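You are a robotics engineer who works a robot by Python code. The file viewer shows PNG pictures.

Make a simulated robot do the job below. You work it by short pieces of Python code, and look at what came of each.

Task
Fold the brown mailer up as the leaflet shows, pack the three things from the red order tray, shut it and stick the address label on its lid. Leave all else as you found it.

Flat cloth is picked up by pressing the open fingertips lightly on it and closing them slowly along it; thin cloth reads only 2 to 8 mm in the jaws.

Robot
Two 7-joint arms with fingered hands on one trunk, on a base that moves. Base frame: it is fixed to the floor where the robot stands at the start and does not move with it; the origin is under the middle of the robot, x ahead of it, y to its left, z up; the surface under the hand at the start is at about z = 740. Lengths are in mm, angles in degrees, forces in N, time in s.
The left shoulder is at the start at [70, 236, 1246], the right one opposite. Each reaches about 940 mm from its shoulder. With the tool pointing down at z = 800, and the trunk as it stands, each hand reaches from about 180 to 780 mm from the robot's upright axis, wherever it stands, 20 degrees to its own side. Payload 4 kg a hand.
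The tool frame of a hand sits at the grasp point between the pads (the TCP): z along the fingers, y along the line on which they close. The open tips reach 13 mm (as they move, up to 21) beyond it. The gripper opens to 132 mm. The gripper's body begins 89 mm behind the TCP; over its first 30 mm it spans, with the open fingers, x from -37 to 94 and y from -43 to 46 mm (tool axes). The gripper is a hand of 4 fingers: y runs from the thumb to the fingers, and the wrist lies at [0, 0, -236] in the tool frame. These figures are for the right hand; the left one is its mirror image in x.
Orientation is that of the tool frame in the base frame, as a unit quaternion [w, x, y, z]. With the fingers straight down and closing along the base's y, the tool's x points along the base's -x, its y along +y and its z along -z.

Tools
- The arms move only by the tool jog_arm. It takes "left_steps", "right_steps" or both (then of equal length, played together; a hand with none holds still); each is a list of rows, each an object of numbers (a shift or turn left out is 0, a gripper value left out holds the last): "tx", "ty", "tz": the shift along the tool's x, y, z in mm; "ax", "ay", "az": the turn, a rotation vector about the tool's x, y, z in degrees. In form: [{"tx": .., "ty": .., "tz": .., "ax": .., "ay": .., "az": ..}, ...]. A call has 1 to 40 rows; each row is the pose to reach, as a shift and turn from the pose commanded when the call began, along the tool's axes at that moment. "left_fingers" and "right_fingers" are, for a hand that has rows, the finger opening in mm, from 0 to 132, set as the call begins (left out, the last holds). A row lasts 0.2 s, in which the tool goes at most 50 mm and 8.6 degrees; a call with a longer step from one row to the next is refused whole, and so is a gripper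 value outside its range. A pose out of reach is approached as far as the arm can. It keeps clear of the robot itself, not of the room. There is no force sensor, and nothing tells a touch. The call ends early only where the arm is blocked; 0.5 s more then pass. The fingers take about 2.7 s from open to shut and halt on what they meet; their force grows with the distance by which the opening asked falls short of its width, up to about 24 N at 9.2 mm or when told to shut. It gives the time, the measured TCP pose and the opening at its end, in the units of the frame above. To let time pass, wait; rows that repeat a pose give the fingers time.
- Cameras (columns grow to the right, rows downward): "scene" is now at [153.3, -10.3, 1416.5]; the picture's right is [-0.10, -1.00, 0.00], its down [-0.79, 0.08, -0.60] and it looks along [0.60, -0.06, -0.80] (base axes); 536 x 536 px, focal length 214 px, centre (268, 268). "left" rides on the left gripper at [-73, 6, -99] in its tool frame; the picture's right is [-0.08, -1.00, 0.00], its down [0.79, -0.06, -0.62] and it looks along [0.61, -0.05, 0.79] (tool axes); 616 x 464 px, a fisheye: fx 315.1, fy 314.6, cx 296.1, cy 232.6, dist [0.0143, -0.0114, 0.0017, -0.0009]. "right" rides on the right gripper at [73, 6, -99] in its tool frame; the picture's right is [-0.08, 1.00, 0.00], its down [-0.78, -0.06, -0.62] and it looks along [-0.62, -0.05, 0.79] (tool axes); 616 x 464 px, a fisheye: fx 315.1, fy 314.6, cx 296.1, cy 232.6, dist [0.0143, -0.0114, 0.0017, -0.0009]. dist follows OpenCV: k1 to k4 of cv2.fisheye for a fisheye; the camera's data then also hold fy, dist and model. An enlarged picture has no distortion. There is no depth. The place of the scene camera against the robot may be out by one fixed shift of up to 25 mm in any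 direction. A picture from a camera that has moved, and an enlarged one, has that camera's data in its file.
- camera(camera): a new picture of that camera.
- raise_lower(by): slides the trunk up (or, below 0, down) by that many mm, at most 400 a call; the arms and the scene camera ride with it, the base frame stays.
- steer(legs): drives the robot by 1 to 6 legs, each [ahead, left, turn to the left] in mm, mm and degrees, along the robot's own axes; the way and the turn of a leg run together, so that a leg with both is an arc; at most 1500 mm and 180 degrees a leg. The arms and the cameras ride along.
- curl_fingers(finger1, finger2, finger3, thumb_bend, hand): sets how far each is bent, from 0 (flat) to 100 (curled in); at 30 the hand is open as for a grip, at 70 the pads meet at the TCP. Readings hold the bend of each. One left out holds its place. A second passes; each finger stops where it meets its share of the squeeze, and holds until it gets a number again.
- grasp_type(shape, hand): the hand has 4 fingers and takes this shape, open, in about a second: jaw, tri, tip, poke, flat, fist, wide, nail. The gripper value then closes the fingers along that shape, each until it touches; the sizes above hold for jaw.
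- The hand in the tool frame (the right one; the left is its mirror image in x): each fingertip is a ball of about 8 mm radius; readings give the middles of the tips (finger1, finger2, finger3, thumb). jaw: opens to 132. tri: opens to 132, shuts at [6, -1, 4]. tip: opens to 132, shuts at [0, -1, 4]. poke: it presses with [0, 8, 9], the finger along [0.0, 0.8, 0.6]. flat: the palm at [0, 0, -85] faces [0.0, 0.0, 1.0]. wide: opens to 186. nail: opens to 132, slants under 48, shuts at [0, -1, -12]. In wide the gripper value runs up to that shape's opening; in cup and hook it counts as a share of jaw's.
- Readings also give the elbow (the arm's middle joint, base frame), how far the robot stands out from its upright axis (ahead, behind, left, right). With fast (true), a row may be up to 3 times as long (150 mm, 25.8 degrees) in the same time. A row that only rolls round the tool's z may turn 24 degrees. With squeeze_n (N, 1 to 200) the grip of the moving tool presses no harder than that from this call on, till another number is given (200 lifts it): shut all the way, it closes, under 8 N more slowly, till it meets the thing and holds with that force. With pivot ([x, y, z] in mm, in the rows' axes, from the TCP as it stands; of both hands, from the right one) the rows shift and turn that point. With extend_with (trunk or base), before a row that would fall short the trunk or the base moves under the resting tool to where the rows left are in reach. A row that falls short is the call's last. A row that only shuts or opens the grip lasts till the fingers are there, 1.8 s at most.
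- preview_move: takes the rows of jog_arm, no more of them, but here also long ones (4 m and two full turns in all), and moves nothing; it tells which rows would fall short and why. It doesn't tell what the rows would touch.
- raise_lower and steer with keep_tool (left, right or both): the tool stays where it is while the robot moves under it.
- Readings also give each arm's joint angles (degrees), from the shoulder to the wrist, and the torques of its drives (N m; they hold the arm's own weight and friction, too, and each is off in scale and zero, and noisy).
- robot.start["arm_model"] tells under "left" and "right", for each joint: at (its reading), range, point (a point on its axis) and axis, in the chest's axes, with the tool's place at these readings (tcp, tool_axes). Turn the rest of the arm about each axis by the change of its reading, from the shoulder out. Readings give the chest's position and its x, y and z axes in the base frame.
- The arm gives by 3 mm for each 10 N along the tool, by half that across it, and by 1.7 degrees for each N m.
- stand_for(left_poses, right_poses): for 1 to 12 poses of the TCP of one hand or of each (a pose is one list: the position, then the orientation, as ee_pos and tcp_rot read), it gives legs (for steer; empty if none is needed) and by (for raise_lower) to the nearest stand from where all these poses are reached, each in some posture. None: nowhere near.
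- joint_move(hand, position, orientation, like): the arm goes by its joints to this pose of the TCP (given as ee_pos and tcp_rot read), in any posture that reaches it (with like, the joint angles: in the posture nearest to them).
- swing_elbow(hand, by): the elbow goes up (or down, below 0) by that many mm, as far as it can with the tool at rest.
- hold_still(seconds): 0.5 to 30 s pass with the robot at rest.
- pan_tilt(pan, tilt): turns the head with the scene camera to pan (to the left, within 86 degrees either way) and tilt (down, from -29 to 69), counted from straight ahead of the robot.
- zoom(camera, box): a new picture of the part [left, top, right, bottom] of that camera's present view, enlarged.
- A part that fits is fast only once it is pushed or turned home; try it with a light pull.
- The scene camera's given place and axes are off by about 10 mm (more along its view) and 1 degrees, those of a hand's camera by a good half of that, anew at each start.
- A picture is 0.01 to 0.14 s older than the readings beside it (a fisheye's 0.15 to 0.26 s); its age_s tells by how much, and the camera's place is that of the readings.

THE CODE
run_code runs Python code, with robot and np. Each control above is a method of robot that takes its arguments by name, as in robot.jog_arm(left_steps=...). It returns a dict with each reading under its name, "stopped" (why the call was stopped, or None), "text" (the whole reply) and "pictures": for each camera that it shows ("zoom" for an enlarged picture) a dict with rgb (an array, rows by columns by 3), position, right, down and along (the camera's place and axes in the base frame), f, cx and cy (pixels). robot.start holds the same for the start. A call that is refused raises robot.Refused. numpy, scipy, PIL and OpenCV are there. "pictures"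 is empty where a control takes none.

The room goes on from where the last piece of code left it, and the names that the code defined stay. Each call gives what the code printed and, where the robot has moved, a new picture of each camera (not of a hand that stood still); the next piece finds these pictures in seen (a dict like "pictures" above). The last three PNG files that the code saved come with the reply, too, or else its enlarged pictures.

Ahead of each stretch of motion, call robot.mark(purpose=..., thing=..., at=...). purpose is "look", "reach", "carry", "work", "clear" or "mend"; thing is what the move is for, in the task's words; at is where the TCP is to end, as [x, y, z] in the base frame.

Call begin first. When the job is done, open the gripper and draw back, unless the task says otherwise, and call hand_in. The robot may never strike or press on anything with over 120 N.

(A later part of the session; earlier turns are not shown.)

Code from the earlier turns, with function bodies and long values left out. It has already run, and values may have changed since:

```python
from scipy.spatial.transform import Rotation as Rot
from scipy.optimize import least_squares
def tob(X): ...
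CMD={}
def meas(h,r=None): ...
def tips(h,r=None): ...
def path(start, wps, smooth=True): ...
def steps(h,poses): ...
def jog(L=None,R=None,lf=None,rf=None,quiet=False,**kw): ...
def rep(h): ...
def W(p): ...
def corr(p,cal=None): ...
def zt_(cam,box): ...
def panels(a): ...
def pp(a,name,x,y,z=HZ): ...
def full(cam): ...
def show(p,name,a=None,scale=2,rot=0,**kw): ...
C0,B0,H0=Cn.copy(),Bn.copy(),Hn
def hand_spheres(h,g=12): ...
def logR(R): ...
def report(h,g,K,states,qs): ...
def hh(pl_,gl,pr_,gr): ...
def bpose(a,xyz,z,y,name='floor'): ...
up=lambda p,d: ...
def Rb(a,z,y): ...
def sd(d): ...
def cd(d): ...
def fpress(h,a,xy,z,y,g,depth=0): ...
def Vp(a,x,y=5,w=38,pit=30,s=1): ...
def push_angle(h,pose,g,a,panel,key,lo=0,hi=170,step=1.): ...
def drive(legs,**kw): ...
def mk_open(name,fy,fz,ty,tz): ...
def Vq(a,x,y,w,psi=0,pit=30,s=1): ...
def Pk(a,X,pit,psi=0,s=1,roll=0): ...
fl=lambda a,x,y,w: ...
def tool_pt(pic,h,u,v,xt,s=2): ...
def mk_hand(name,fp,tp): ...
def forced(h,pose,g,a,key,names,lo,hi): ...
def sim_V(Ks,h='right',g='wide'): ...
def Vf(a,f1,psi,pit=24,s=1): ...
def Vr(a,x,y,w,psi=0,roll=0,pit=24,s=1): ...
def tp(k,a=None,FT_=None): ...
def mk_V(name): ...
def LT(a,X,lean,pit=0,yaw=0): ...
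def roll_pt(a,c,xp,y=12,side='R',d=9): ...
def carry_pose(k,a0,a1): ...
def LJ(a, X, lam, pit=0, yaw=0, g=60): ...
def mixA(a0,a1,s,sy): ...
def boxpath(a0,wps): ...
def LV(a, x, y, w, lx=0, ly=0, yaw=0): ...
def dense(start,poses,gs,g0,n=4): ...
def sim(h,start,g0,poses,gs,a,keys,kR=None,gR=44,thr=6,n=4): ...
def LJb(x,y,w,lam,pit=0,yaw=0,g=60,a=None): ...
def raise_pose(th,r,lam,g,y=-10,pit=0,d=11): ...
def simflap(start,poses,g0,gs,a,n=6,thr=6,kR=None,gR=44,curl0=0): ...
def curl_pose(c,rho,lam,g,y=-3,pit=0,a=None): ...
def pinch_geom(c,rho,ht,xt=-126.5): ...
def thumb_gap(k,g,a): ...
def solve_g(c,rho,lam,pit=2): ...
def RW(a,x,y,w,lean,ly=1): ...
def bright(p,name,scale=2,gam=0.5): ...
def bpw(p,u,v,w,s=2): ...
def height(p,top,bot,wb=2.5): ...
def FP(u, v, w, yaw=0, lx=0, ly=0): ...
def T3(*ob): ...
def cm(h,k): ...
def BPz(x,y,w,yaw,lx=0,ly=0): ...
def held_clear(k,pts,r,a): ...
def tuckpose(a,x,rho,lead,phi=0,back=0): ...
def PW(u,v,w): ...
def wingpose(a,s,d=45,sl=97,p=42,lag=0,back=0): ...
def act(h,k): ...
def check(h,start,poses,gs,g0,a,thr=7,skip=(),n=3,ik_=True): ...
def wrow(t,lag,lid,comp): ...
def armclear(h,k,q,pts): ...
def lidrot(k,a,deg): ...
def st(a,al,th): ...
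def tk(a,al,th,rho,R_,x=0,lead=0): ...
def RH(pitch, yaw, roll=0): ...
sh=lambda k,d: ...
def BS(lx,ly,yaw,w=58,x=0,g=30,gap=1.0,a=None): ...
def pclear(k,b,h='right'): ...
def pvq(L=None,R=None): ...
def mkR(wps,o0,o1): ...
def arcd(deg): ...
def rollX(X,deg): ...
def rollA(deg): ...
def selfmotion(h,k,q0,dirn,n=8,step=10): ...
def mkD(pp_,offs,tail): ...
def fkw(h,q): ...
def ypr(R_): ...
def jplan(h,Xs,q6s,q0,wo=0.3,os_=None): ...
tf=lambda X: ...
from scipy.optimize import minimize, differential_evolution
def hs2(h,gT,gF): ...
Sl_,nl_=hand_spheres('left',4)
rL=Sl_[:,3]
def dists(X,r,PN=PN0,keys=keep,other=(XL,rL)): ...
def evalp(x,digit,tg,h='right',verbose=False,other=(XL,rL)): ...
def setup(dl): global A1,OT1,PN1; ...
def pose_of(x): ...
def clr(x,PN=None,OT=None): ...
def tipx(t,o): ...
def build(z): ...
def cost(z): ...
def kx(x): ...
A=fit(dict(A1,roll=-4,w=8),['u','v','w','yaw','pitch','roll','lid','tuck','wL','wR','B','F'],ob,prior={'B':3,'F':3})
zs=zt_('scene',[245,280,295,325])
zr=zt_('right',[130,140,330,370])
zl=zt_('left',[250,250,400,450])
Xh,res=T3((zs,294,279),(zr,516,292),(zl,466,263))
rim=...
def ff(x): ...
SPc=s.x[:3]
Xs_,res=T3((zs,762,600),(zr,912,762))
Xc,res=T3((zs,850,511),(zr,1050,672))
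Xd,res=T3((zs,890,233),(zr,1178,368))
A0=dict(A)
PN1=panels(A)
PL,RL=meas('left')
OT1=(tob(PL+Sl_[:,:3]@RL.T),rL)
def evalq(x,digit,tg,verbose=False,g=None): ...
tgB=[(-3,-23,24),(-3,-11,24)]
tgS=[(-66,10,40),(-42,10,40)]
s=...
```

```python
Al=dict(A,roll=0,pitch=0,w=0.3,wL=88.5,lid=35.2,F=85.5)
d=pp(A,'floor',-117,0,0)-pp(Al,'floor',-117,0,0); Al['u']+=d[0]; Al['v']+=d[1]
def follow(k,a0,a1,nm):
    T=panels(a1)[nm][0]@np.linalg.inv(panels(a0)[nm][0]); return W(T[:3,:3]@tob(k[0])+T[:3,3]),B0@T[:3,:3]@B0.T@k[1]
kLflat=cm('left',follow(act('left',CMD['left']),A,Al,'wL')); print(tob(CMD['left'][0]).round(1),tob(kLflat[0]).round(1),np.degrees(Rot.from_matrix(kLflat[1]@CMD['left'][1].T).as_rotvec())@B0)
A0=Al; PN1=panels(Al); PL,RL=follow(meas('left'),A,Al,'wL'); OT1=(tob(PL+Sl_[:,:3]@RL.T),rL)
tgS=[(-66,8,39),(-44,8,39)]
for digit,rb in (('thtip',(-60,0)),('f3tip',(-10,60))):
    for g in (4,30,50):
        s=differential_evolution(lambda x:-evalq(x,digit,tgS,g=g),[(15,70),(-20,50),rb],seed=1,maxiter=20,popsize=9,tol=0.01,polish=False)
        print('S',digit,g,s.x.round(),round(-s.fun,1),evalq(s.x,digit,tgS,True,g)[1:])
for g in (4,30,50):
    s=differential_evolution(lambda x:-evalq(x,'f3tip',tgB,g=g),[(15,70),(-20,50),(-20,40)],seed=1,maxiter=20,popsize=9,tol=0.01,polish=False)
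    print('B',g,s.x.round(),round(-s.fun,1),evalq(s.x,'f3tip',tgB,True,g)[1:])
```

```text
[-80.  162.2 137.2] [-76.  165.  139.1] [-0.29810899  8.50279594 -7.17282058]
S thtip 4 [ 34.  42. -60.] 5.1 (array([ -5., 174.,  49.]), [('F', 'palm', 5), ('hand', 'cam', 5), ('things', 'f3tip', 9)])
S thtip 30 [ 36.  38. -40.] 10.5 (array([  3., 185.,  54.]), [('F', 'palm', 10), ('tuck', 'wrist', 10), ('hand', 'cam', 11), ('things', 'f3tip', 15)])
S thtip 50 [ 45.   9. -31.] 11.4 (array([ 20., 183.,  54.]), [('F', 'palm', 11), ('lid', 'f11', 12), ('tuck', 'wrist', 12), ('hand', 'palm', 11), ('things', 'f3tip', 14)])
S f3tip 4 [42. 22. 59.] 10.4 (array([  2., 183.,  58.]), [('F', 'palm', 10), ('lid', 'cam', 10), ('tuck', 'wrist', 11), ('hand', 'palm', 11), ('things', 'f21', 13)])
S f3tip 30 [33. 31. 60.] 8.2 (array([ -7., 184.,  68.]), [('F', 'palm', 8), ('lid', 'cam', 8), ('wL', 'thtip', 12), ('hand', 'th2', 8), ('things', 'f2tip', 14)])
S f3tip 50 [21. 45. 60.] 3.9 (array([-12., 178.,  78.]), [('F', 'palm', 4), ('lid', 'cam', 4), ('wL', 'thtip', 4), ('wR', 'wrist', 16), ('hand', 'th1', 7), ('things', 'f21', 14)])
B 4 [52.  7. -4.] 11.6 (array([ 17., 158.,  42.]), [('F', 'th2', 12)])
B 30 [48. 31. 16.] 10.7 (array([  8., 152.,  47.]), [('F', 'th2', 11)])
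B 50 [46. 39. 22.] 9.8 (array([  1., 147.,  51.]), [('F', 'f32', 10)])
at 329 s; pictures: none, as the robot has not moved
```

```python
x0=np.r_[tob(meas('right')[0]),ypr(meas('right')[1])].astype(float)
def build(z):
    return np.vstack([x0,z[:12].reshape(2,6),tipx((-66,8,52),z[12:15]),tipx((-66,8,37),z[15:18]),tipx((-42,8,37),z[15:18])])
z0=np.r_[[27,140,98,21,6,-8],[17,165,85,26,5,-14],[38,6,-22],[45,9,-31]].astype(float)
s=minimize(cost,z0,method='L-BFGS-B',options=dict(maxiter=40,eps=0.05)); XS2=build(s.x)
for a_,b_ in zip(XS2[:-1],XS2[1:]):
    for u_ in (0.5,1):
        x=a_+(b_-a_)*u_; c,k_,n_=clr(x); print(x.round(),[(k_[i],n_[i],round(float(c[i]))) for i in np.argsort(c)[:3]])
Rin=[CMD['right']]+path(CMD['right'],[(*kx(XS2[1]),2),(*kx(XS2[2]),2),(*kx(XS2[3]),3)]); Lf=path(CMD['left'],[(*kLflat,2)])
print(steps('right',Rin),steps('left',Lf)); print(pvq(Lf,Rin+[kx(x) for x in XS2[4:]]))
```

```text
[ 29. 131. 103.  21.   7.  -7.] [('tuck', 'cam', 22), ('F', 'f32', 22), ('hand', 'th1', 43)]
[ 27. 139. 101.  19.   4.  -8.] [('tuck', 'cam', 20), ('F', 'f32', 21), ('hand', 'th2', 39)]
[ 21. 142.  94.  21.   1. -10.] [('F', 'f32', 17), ('tuck', 'cam', 18), ('hand', 'th2', 37)]
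[ 15. 145.  87.  23.  -2. -12.] [('F', 'th2', 14), ('tuck', 'cam', 18), ('hand', 'palm', 35)]
[  7. 164.  77.  30.   3. -21.] [('tuck', 'cam', 11), ('F', 'th2', 14), ('hand', 'palm', 22)]
[ -1. 183.  68.  37.   9. -29.] [('lid', 'f1tip', 10), ('F', 'sidebox', 10), ('tuck', 'cam', 11)]
[ -1. 184.  60.  41.   8. -29.] [('F', 'palm', 10), ('hand', 'palm', 13), ('lid', 'f11', 13)]
[ -1. 185.  52.  45.   8. -29.] [('F', 'palm', 9), ('hand', 'palm', 11), ('tuck', 'wrist', 14)]
[ 11. 183.  52.  45.   8. -29.] [('F', 'palm', 9), ('tuck', 'wrist', 14), ('lid', 'f11', 15)]
[ 23. 181.  52.  45.   8. -29.] [('F', 'palm', 9), ('tuck', 'wrist', 14), ('lid', 'f11', 15)]
(np.float64(19.0), np.float64(9.6)) (np.float64(2.6), np.float64(5.6))
every row is in reach
at 329 s; pictures: scene
```

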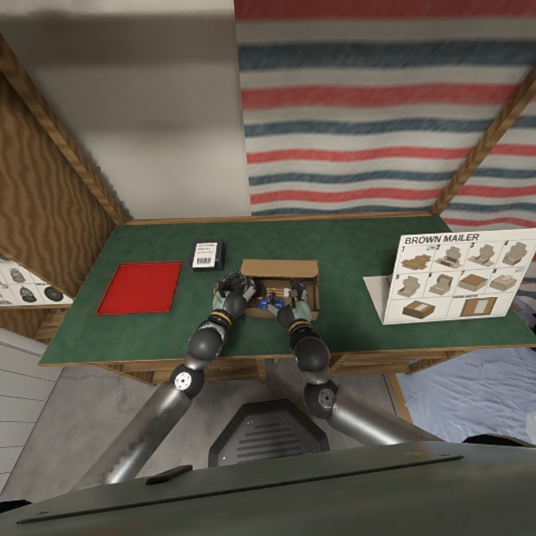

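```python
robot.mark(purpose='mend',thing='wire spool, slid under the left wing',at=kx(XS2[1])[0].round().tolist())
r=jog(path(CMD['left'],[(*kLflat,3)]),path(CMD['right'],[(*kx(XS2[1]),3)]))
pl_=full('left'); pr_=full('right'); show(pl_,'b.png',Al,2); show(pr_,'c.png',Al,2); ps=zt_('scene',[210,220,350,340]); show(ps,'a.png',Al,2)
```

```text
left tcp [-80.5 165.9 138.5] err [-4.5  0.9 -0.6] rot err [0.1 0.3 0. ] open 0.1 q [-6, 25, -36, 117, 5, -23, 109] 
    tips [[-80.0, 175.5, 160.0], [-80.9, 169.2, 137.6], [-82.7, 162.8, 116.3], [-67.3, 165.9, 137.5]] bend [72.0, 73.0, 74.0, 70.0]
right tcp [ 26.6 137.7  99.8] err [-1.6 -0.7 -0. ] rot err [ 0.3 -0.5  0.2] open 48.7 q [-8, 18, -54, 115, 57, -26, 79] 
    tips [[54.6, 153.0, 124.3], [58.4, 147.2, 103.0], [61.8, 141.3, 81.8], [-7.1, 137.2, 93.8]] bend [55.0, 55.0, 55.0, 55.0]
at 330 s; pictures: scene, right, left, b.png, c.png, a.png
```

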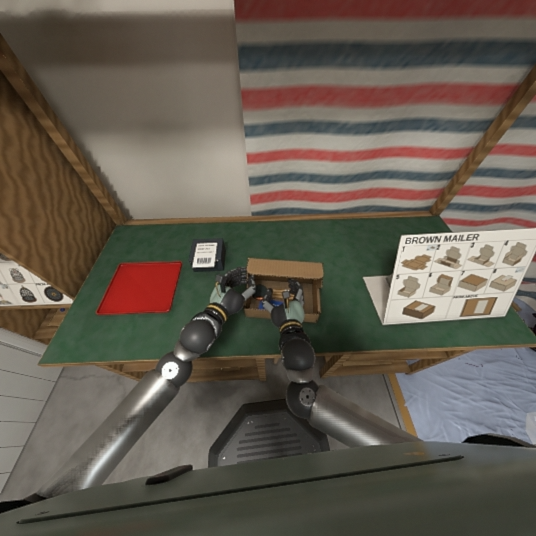

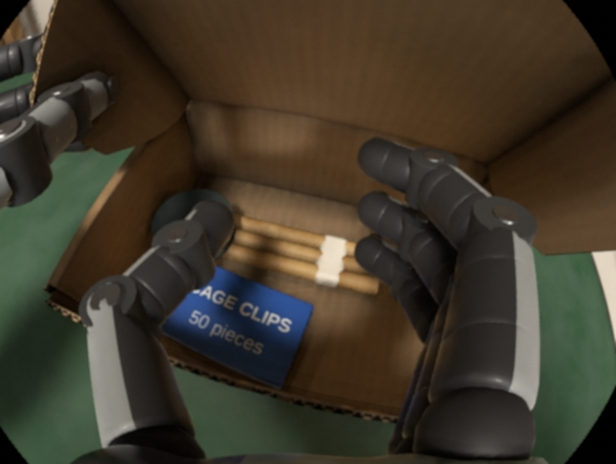

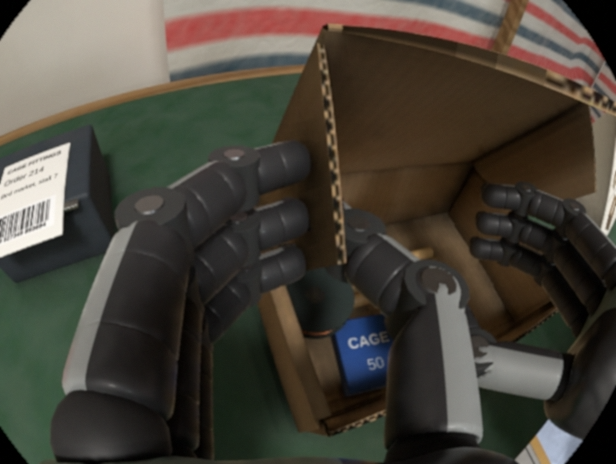

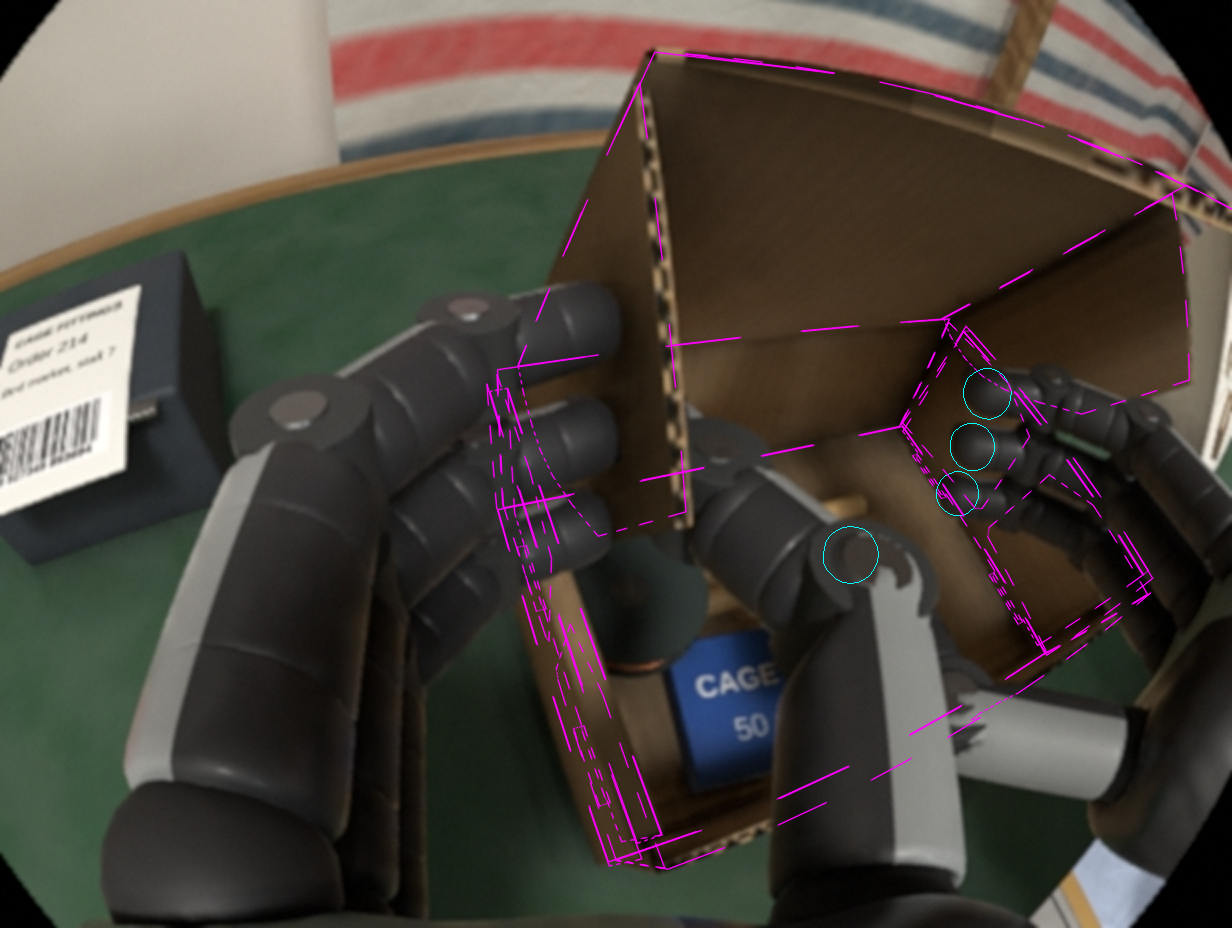

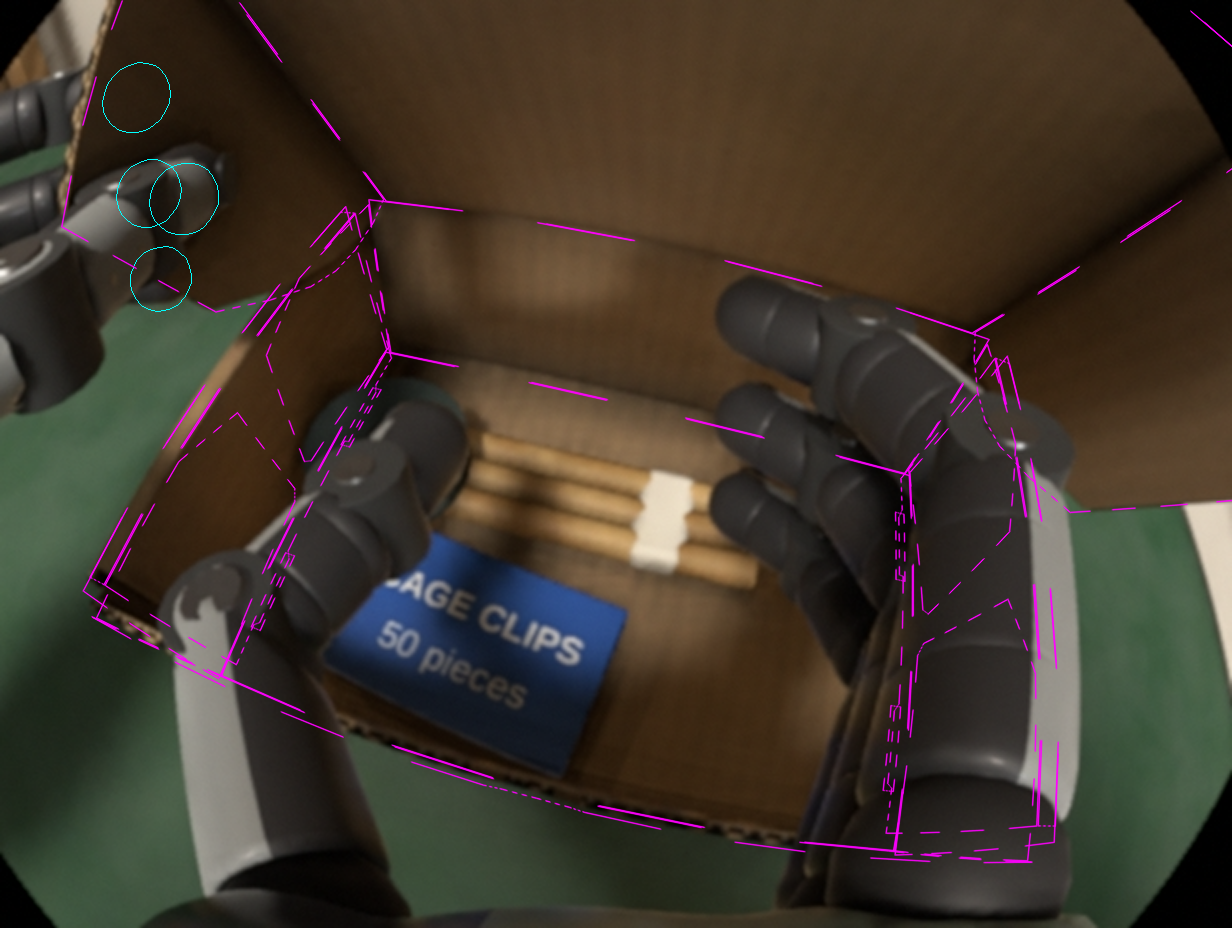

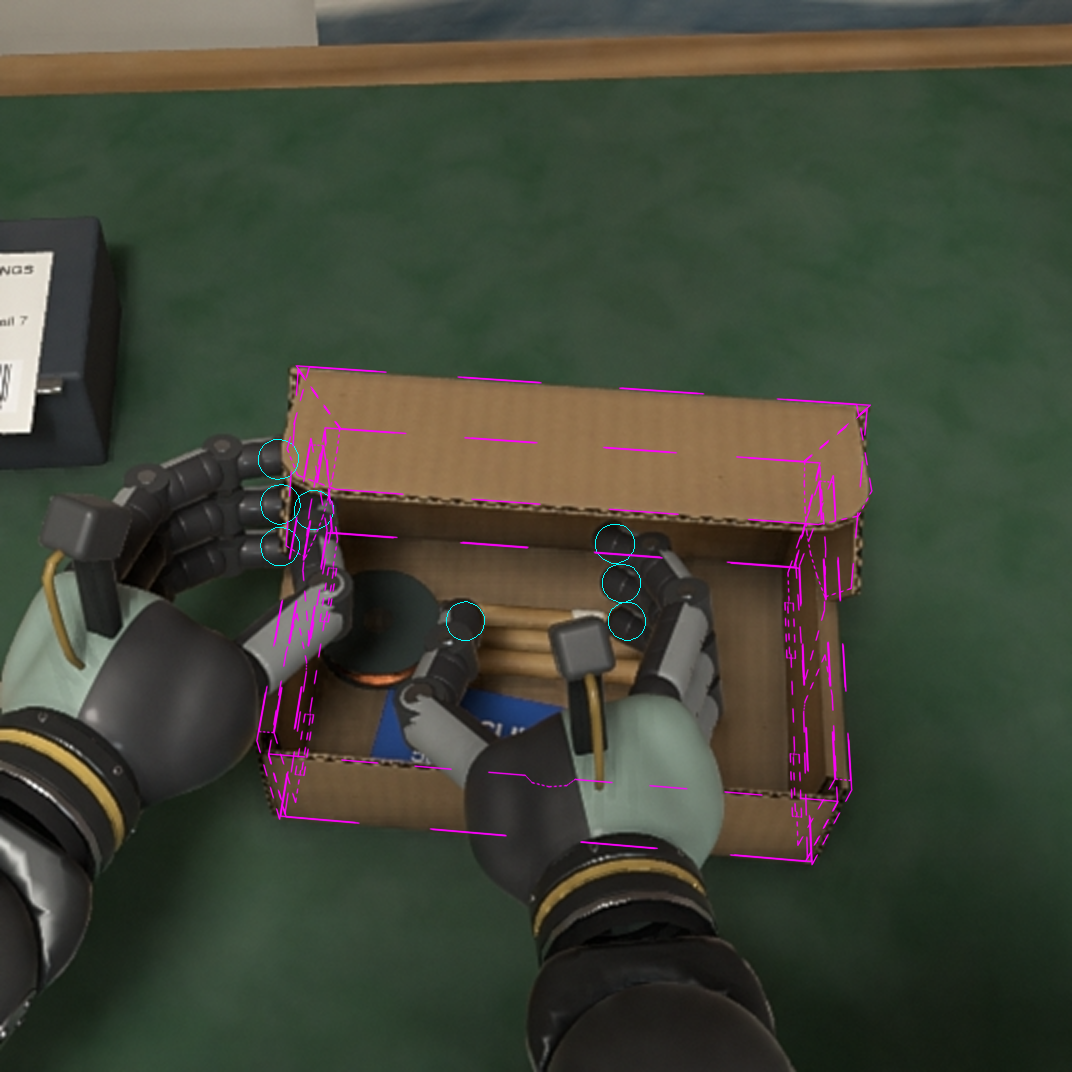

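```python
A=dict(Al)
Rin=path(CMD['right'],[(*kx(XS2[2]),2),(*kx(XS2[3]),4),(*kx(XS2[4]),3)])+path(kx(XS2[4]),[(*kx(XS2[4]+[3,-0.4,0,0,0,0]),1),(*kx(XS2[5]),3)])
print(steps('right',Rin))
robot.mark(purpose='mend',thing='wire spool, draw it clear of the left wall',at=Rin[-1][0].round().tolist())
r=jog(None,Rin); rep('left'); print([tf(X).tolist() for X in tob(tips('right'))])
pl_=full('left'); pr_=full('right'); bright(pl_,'b.png',2,0.55); bright(pr_,'c.png',2,0.55); ps=zt_('scene',[210,220,350,340]); show(ps,'a.png',A,2)
```

```text
(np.float64(14.5), np.float64(7.2))
right tcp [ 21.3 180.4  50.2] err [-3.2 -0.4 -0.1] rot err [0.5 0.  0.1] open 51.3 q [2, 14, -44, 111, 40, -61, 63] 
    tips [[35.2, 210.7, 72.8], [47.7, 199.4, 57.9], [59.7, 187.9, 43.2], [-10.1, 166.6, 35.1]] bend [55.0, 55.0, 55.0, 54.0]
left tcp [-80.4 166.  138.2] err [-4.5  1.  -0.9] rot err [0.1 0.3 0. ] open 0.1 q [-6, 25, -36, 117, 6, -23, 109] 
    tips [[-80.3, 176.5, 159.2], [-80.9, 169.3, 137.3], [-82.7, 162.9, 116.0], [-67.3, 166.0, 137.2]] bend [72.0, 73.0, 74.0, 70.0]
[[-7.1, 55.2, 72.5], [6.7, 45.6, 57.6], [20.2, 35.8, 42.9], [-46.2, 5.5, 34.8]]
at 333 s; pictures: scene, right, b.png, c.png, a.png
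```

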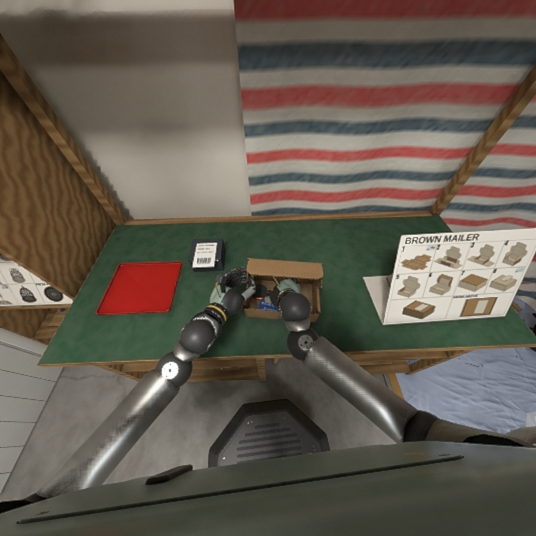

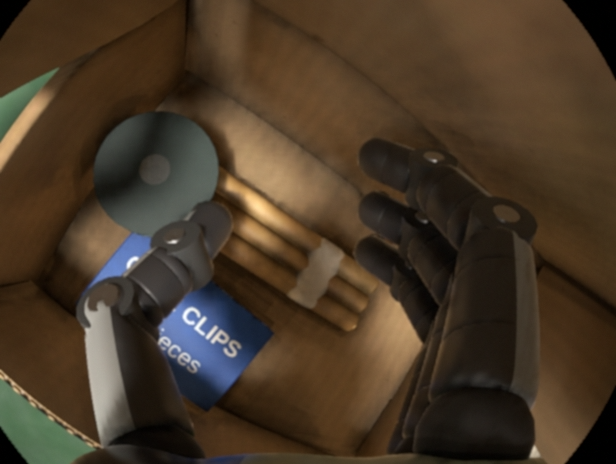

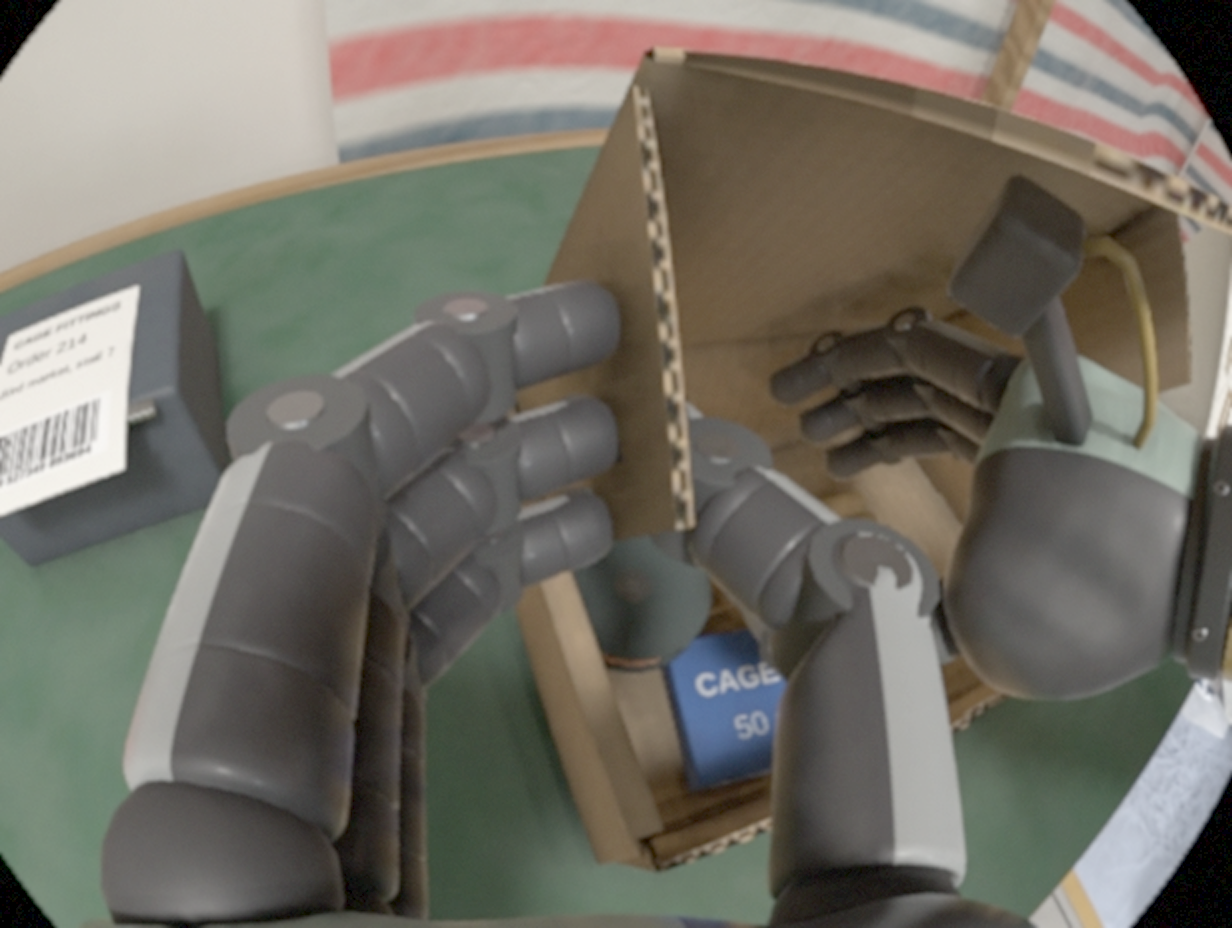

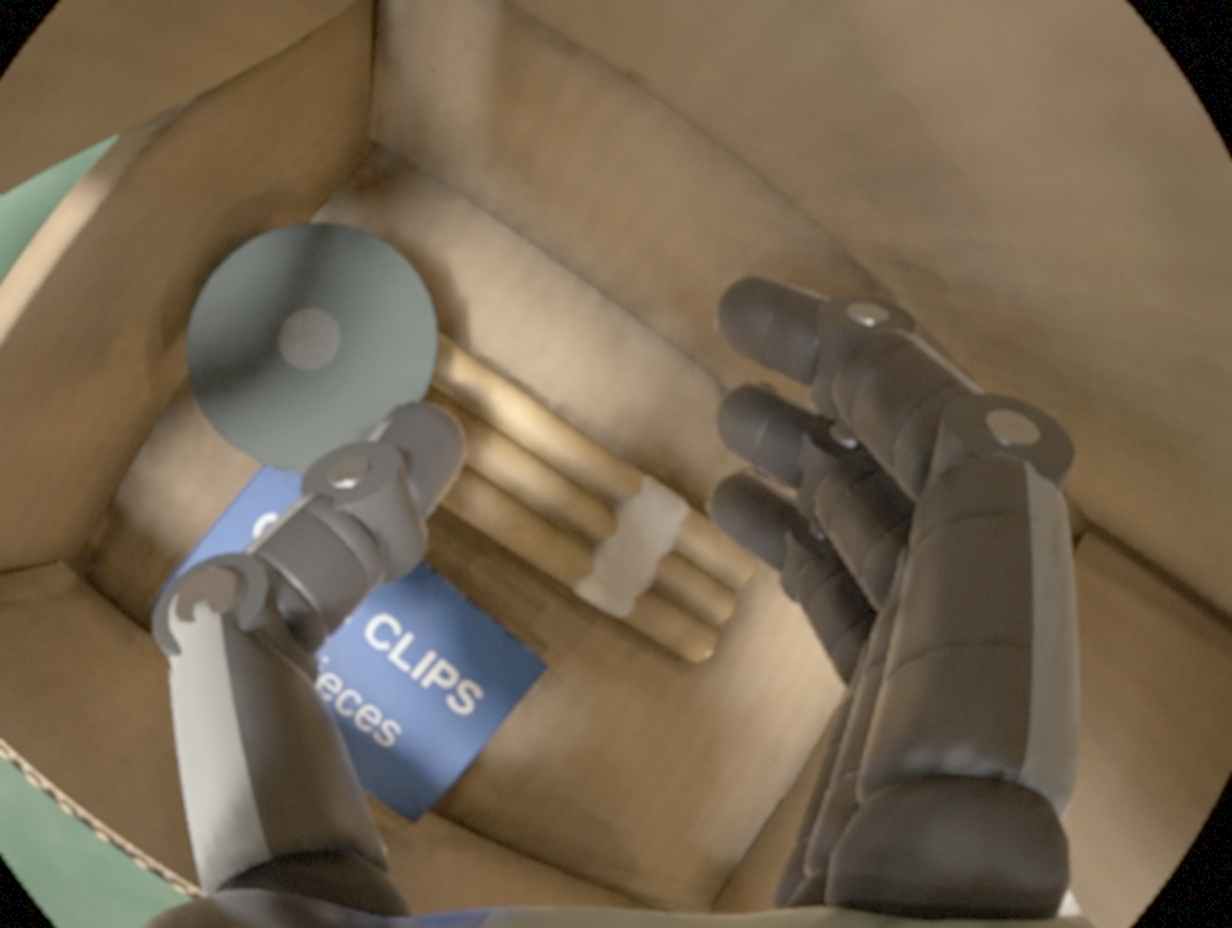

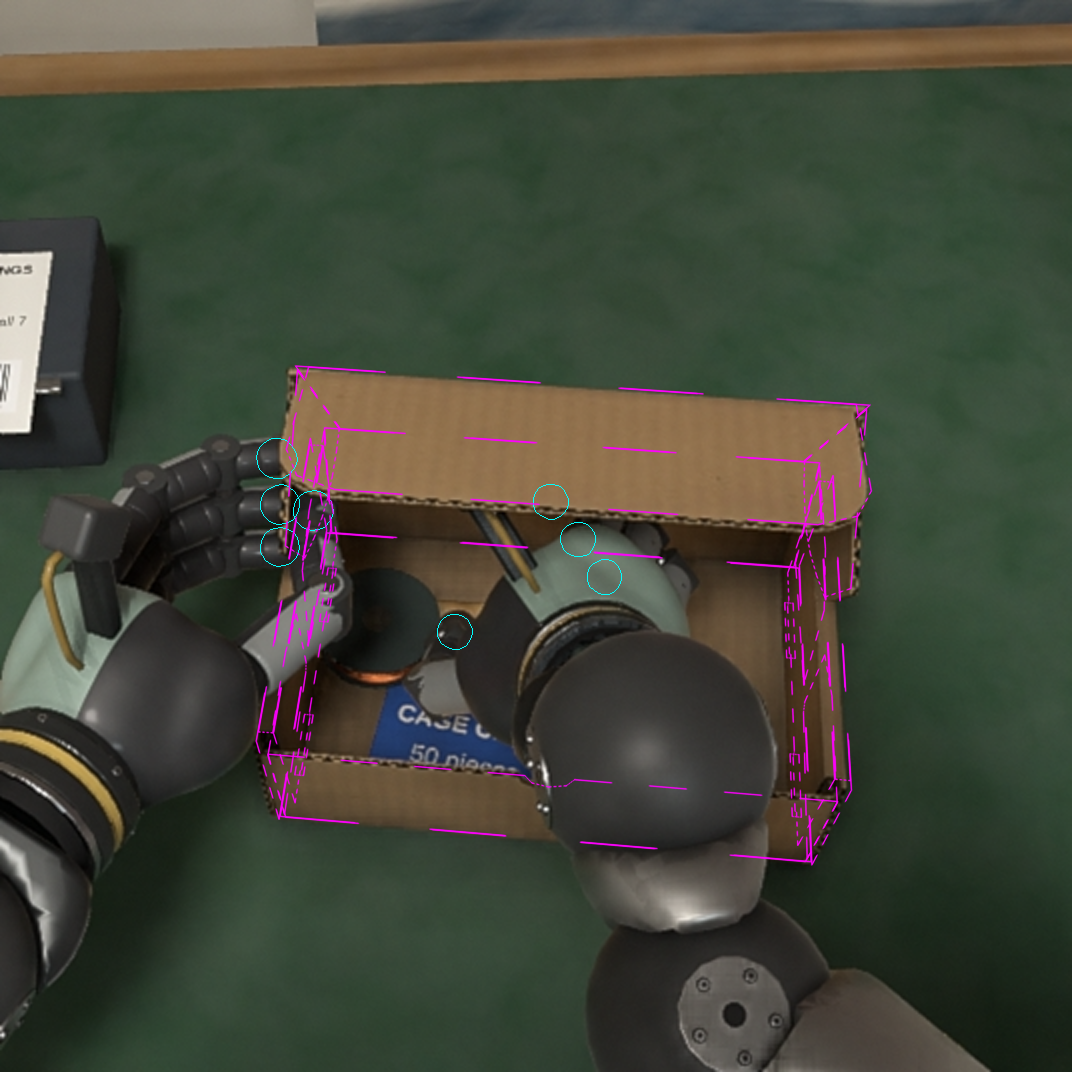

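```python
zs=zt_('scene',[245,280,295,325]); bright(zs,'a.png',2,0.4); zr=zt_('right',[70,90,270,290]); bright(zr,'c.png',2,0.55); zl=zt_('left',[260,240,400,400]); bright(zl,'b.png',2,0.45)
print(T3((pr_,309,340),(pl_,632,585))); print(r['right_joint torques'],r['right_fingertips'])
```

```text
([-42.1, 180.4, 25.2], [0.7, 0.7])
[8.98, -1.28, 1.3, 8.12, -0.04, 0.88, -0.02] [[22.8, 32.9, 4.4], [0.4, 32.9, 5.6], [-21.8, 32.5, 6.6], [0.7, -37.3, 3.8]]
at 333 s; pictures: a.png, c.png, b.png
```

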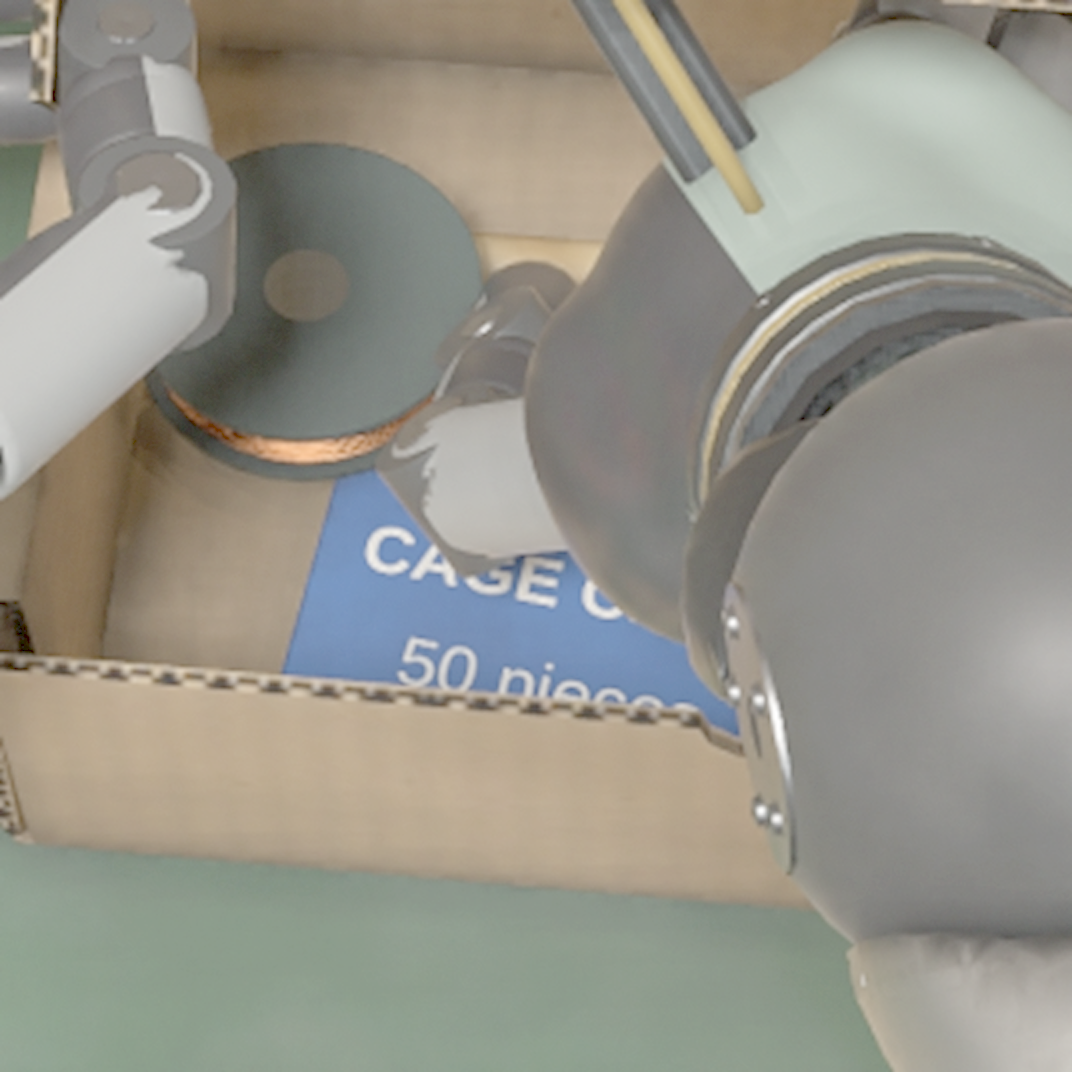

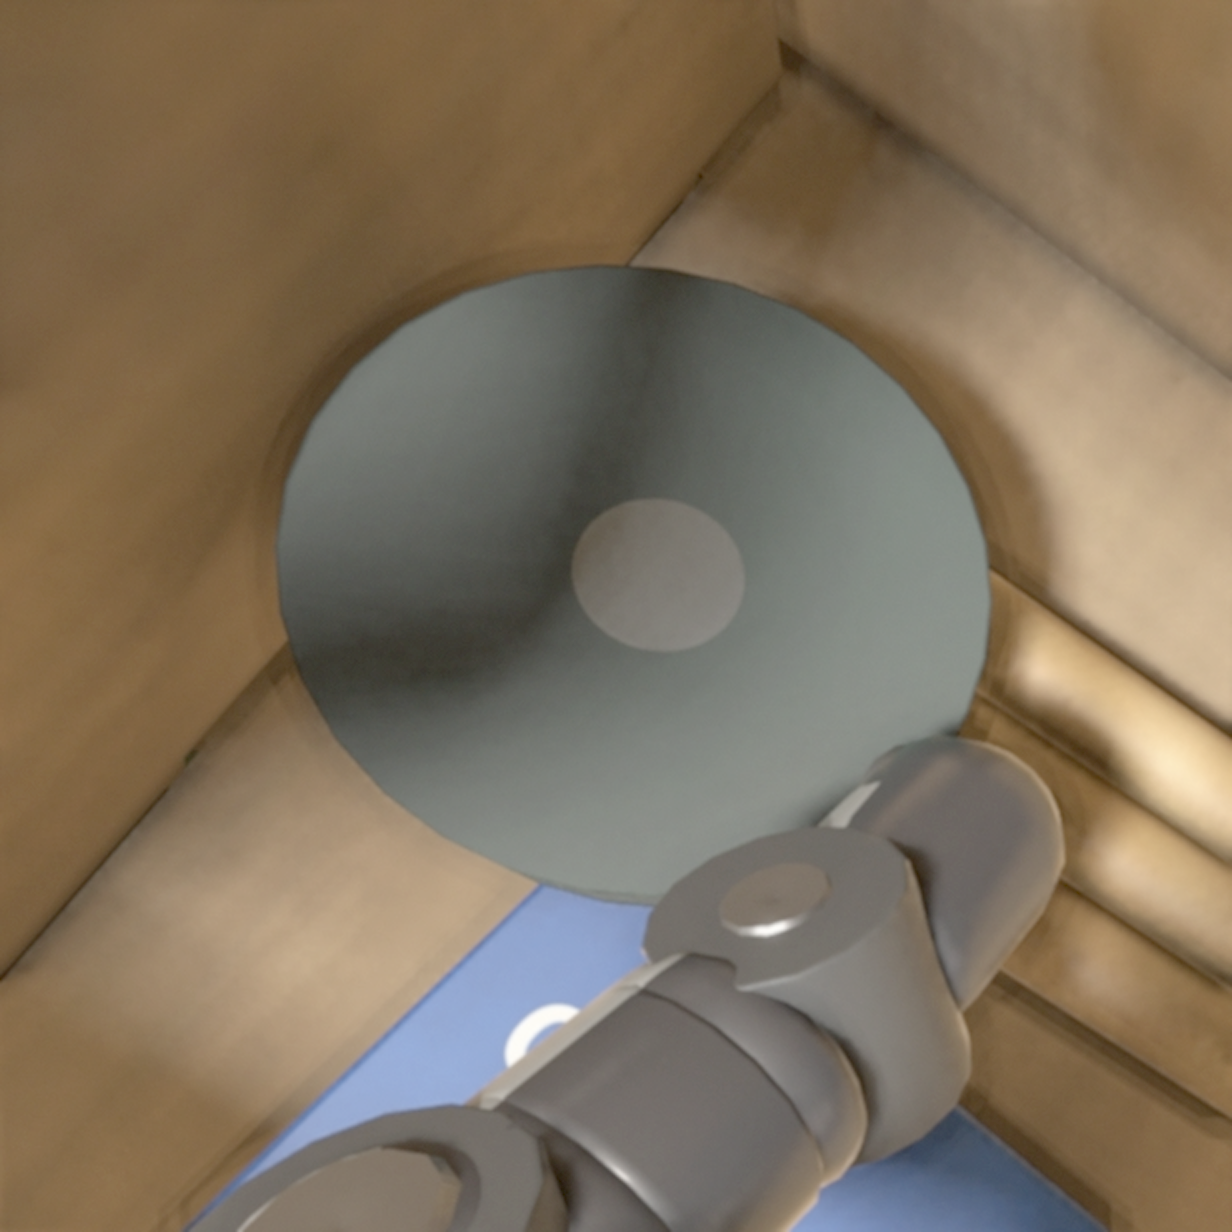

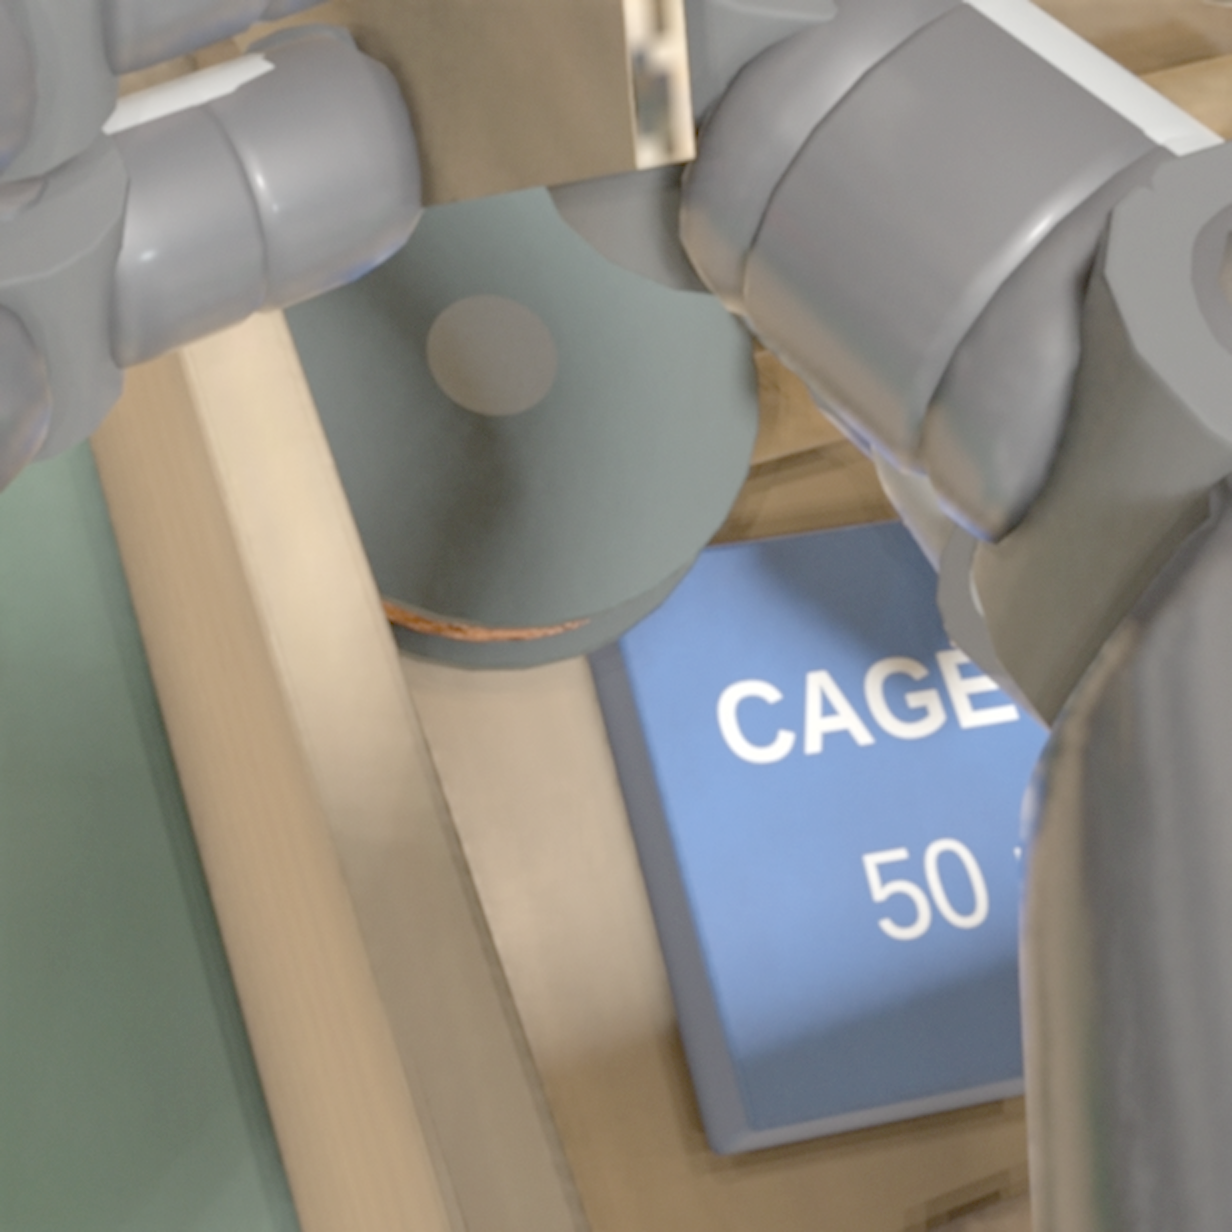

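```python
Xh,res=T3((zs,306,285),(zr,658,575),(zl,491,355)); print('hole',Xh,res,tf(Xh)); print(T3((zr,658,575),(zl,491,355)),T3((zr,658,575),(zs,306,285)),T3((zs,306,285),(zl,491,355)))
rim=[(zs,[(310,143),(420,180),(482,275),(420,380),(300,439),(200,408)]),(zr,[(610,265),(850,340),(990,600),(277,550),(400,325),(380,790),(600,895)]),(zl,[(760,400),(720,530),(520,626),(420,610)])]
s=least_squares(ff,list(Xh)+[0,0,29]); print(s.x.round(2),np.round(s.fun,1)); print('centre box',tf(s.x[:3]))
PL,RL=meas('left'); OT1=(tob(PL+Sl_[:,:3]@RL.T),rL)
tgS=[(-68,8,33),(-44,8,33)]
def evalq(x,digit,tg,verbose=False,g=None,shape=None):
    S,nm=hs2('right',g,g) if shape is None else hand_spheres('right',shape); R_=B0.T@RH(*x[:3]); i=nm.index(digit); best=1e9; info=[]
    for t in tg:
        P=fl(A0,*t)-R_@S[i,:3]; X=P+S[:,:3]@R_.T; D=dists(X,S[:,3],PN1,other=OT1); D.pop('table')
        mask=np.array([not n.startswith(digit[:2]) for n in nm]); D['things']=np.where(mask,X[:,2]-S[:,3]-16+6,99)
        for k,d in D.items():
            best=min(best,d.min())
            if verbose and d.min()<14 and t==tg[0]: info.append((k,nm[d.argmin()],round(float(d.min()))))
    return (best,P.round(),info,(-R_[2]).round(2)) if verbose else best
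for digit,rb,g,shp in (('thtip',(-16,-6),50,None),('thtip',(-16,-6),70,None),('thtip',(-16,0),4,None),('thtip',(0,30),None,'poke'),('f3tip',(-10,10),4,None)):
    s=differential_evolution(lambda x:-evalq(x,digit,tgS,g=g,shape=shp),[(15,70),(-20,50),rb],seed=1,maxiter=20,popsize=9,tol=0.01,polish=False)
    print('S',digit,g,shp,s.x.round(),round(-s.fun,1),evalq(s.x,digit,tgS,True,g,shp)[1:])
```

```text
hole [-43.0, 179.8, 26.4] [2.2, 1.5, 0.9] [-80.5  14.2  26.1]
([-41.8, 180.0, 25.8], [0.3, 0.3]) ([-44.1, 181.2, 22.3], [1.6, 1.6]) ([-44.8, 177.2, 32.2], [0.7, 0.7])
[-4.3740e+01  1.7976e+02  2.6610e+01 -7.0000e-02  9.0000e-02  2.9630e+01] [-0.7 -0.   0.2 -0.1 -2.8 -1.9 -2.9  0.9  0.1  0.7  1.3  2.4 -1.1  0.3
 -0.2  2.   0.7  1.2  0.2 -0.7]
centre box [-81.3  14.1  26.3]
S thtip 50 None [ 41.  29. -16.] 8.2 (array([ 20., 188.,  43.]), [('F', 'palm', 8), ('B', 'f1tip', 8), ('lid', 'f11', 11), ('tuck', 'wrist', 8), ('things', 'f3tip', 12)], array([-0.72, -0.2 ,  0.66]))
S thtip 70 None [50. -7. -8.] 7.4 (array([ 36., 166.,  40.]), [('F', 'sidebox', 7), ('lid', 'cam', 7), ('hand', 'palm', 8), ('things', 'f3tip', 7)], array([-0.63, -0.09,  0.77]))
S thtip 4 None [ 51.  19. -16.] 3.6 (array([  2., 172.,  38.]), [('F', 'sidebox', 4), ('lid', 'cam', 13), ('tuck', 'wrist', 4), ('hand', 'palm', 4), ('things', 'f3tip', 4)], array([-0.61, -0.17,  0.78]))
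S thtip None poke [50. 23. 28.] 6.2 (array([ -9., 166.,  37.]), [('F', 'palm', 6), ('lid', 'cam', 6), ('tuck', 'wrist', 11), ('hand', 'palm', 6), ('things', 'f3c1', 14)], array([-0.57,  0.3 ,  0.76]))
S f3tip 4 None [ 41.  42. -10.] 5.8 (array([-24., 167.,  52.]), [('F', 'sidebox', 6), ('tuck', 'wrist', 6), ('rL', 'f1tip', 12), ('IL', 'f1tip', 8), ('wL', 'f1tip', 11), ('hand', 'palm', 12)], array([-0.75, -0.13,  0.65]))
at 333 s; pictures: none, as the robot has not moved
```

```python
o1=(46,10,-24)
for o in [(45,8,-29),(46,10,-24),(47,6,-22),(45,14,-22)]:
    for t in [(-68,9,40),(-67,9,32),(-42,9,32)]:
        c,k_,n_=clr(tipx(t,o)); print(o,t,[(k_[i],n_[i],round(float(c[i]))) for i in np.argsort(c)[:3]])
```

```text
(45, 8, -29) (-68, 9, 40) [('hand', 'palm', 8), ('tuck', 'wrist', 11), ('lid', 'f11', 12)]
(45, 8, -29) (-67, 9, 32) [('F', 'palm', 5), ('hand', 'palm', 11), ('tuck', 'wrist', 15)]
(45, 8, -29) (-42, 9, 32) [('F', 'palm', 5), ('tuck', 'wrist', 15), ('B', 'f1tip', 16)]
(46, 10, -24) (-68, 9, 40) [('tuck', 'wrist', 8), ('lid', 'cam', 8), ('hand', 'palm', 12)]
(46, 10, -24) (-67, 9, 32) [('F', 'sidebox', 4), ('tuck', 'wrist', 12), ('lid', 'cam', 12)]
(46, 10, -24) (-42, 9, 32) [('F', 'sidebox', 4), ('tuck', 'wrist', 12), ('lid', 'cam', 12)]
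(47, 6, -22) (-68, 9, 40) [('lid', 'cam', 6), ('hand', 'palm', 7), ('tuck', 'wrist', 9)]
(47, 6, -22) (-67, 9, 32) [('F', 'sidebox', 3), ('hand', 'palm', 10), ('lid', 'cam', 10)]
(47, 6, -22) (-42, 9, 32) [('F', 'sidebox', 3), ('lid', 'cam', 10), ('tuck', 'wrist', 13)]
(45, 14, -22) (-68, 9, 40) [('tuck', 'wrist', 8), ('lid', 'cam', 9), ('F', 'sidebox', 10)]
(45, 14, -22) (-67, 9, 32) [('F', 'sidebox', 4), ('tuck', 'wrist', 12), ('lid', 'cam', 13)]
(45, 14, -22) (-42, 9, 32) [('F', 'sidebox', 4), ('tuck', 'wrist', 12), ('lid', 'cam', 13)]
at 333 s; pictures: none, as the robot has not moved
```

```python
o1=(45,8,-29); o2=(46.5,8,-29)
Rin=[kx(tipx(t,o)) for t,o in [((-44,8,41),o1),((-56,9,42),o1),((-67,9,39),o1),((-67,9,32.5),o2),((-64,9,32),o2),((-56,9,32),o2),((-48,9,32),o2),((-41,9,32),o2)]]
robot.mark(purpose='mend',thing='wire spool, draw it clear of the left wall',at=Rin[-1][0].round().tolist())
r=jog(None,Rin); rep('left'); print([tf(X).tolist() for X in tob(tips('right'))])
pl_=full('left'); pr_=full('right'); bright(pl_,'b.png',2,0.55); bright(pr_,'c.png',2,0.55); ps=zt_('scene',[210,220,350,340]); show(ps,'a.png',A,2)
```

```text
right tcp [ 21.8 181.8  52.8] err [-3.7 -0.5  7.7] rot err [0.5 0.6 0.2] open 48.8 q [2, 13, -41, 111, 37, -63, 63] 
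    tips [[35.4, 213.0, 74.4], [47.9, 201.4, 59.8], [60.0, 189.6, 45.4], [-5.5, 168.4, 39.4]] bend [55.0, 55.0, 55.0, 55.0]
left tcp [-80.1 165.7 138.2] err [-4.1  0.7 -0.9] rot err [0.2 0.3 0.1] open 0.1 q [-6, 25, -36, 117, 5, -23, 109] 
    tips [[-80.0, 176.2, 159.2], [-80.5, 169.1, 137.3], [-82.3, 162.7, 116.0], [-67.0, 165.8, 137.1]] bend [72.0, 73.0, 74.0, 70.0]
[[-7.2, 57.4, 74.1], [6.7, 47.6, 59.5], [20.3, 37.5, 45.1], [-41.9, 7.9, 39.1]]
at 335 s; pictures: scene, b.png, c.png, a.png
```

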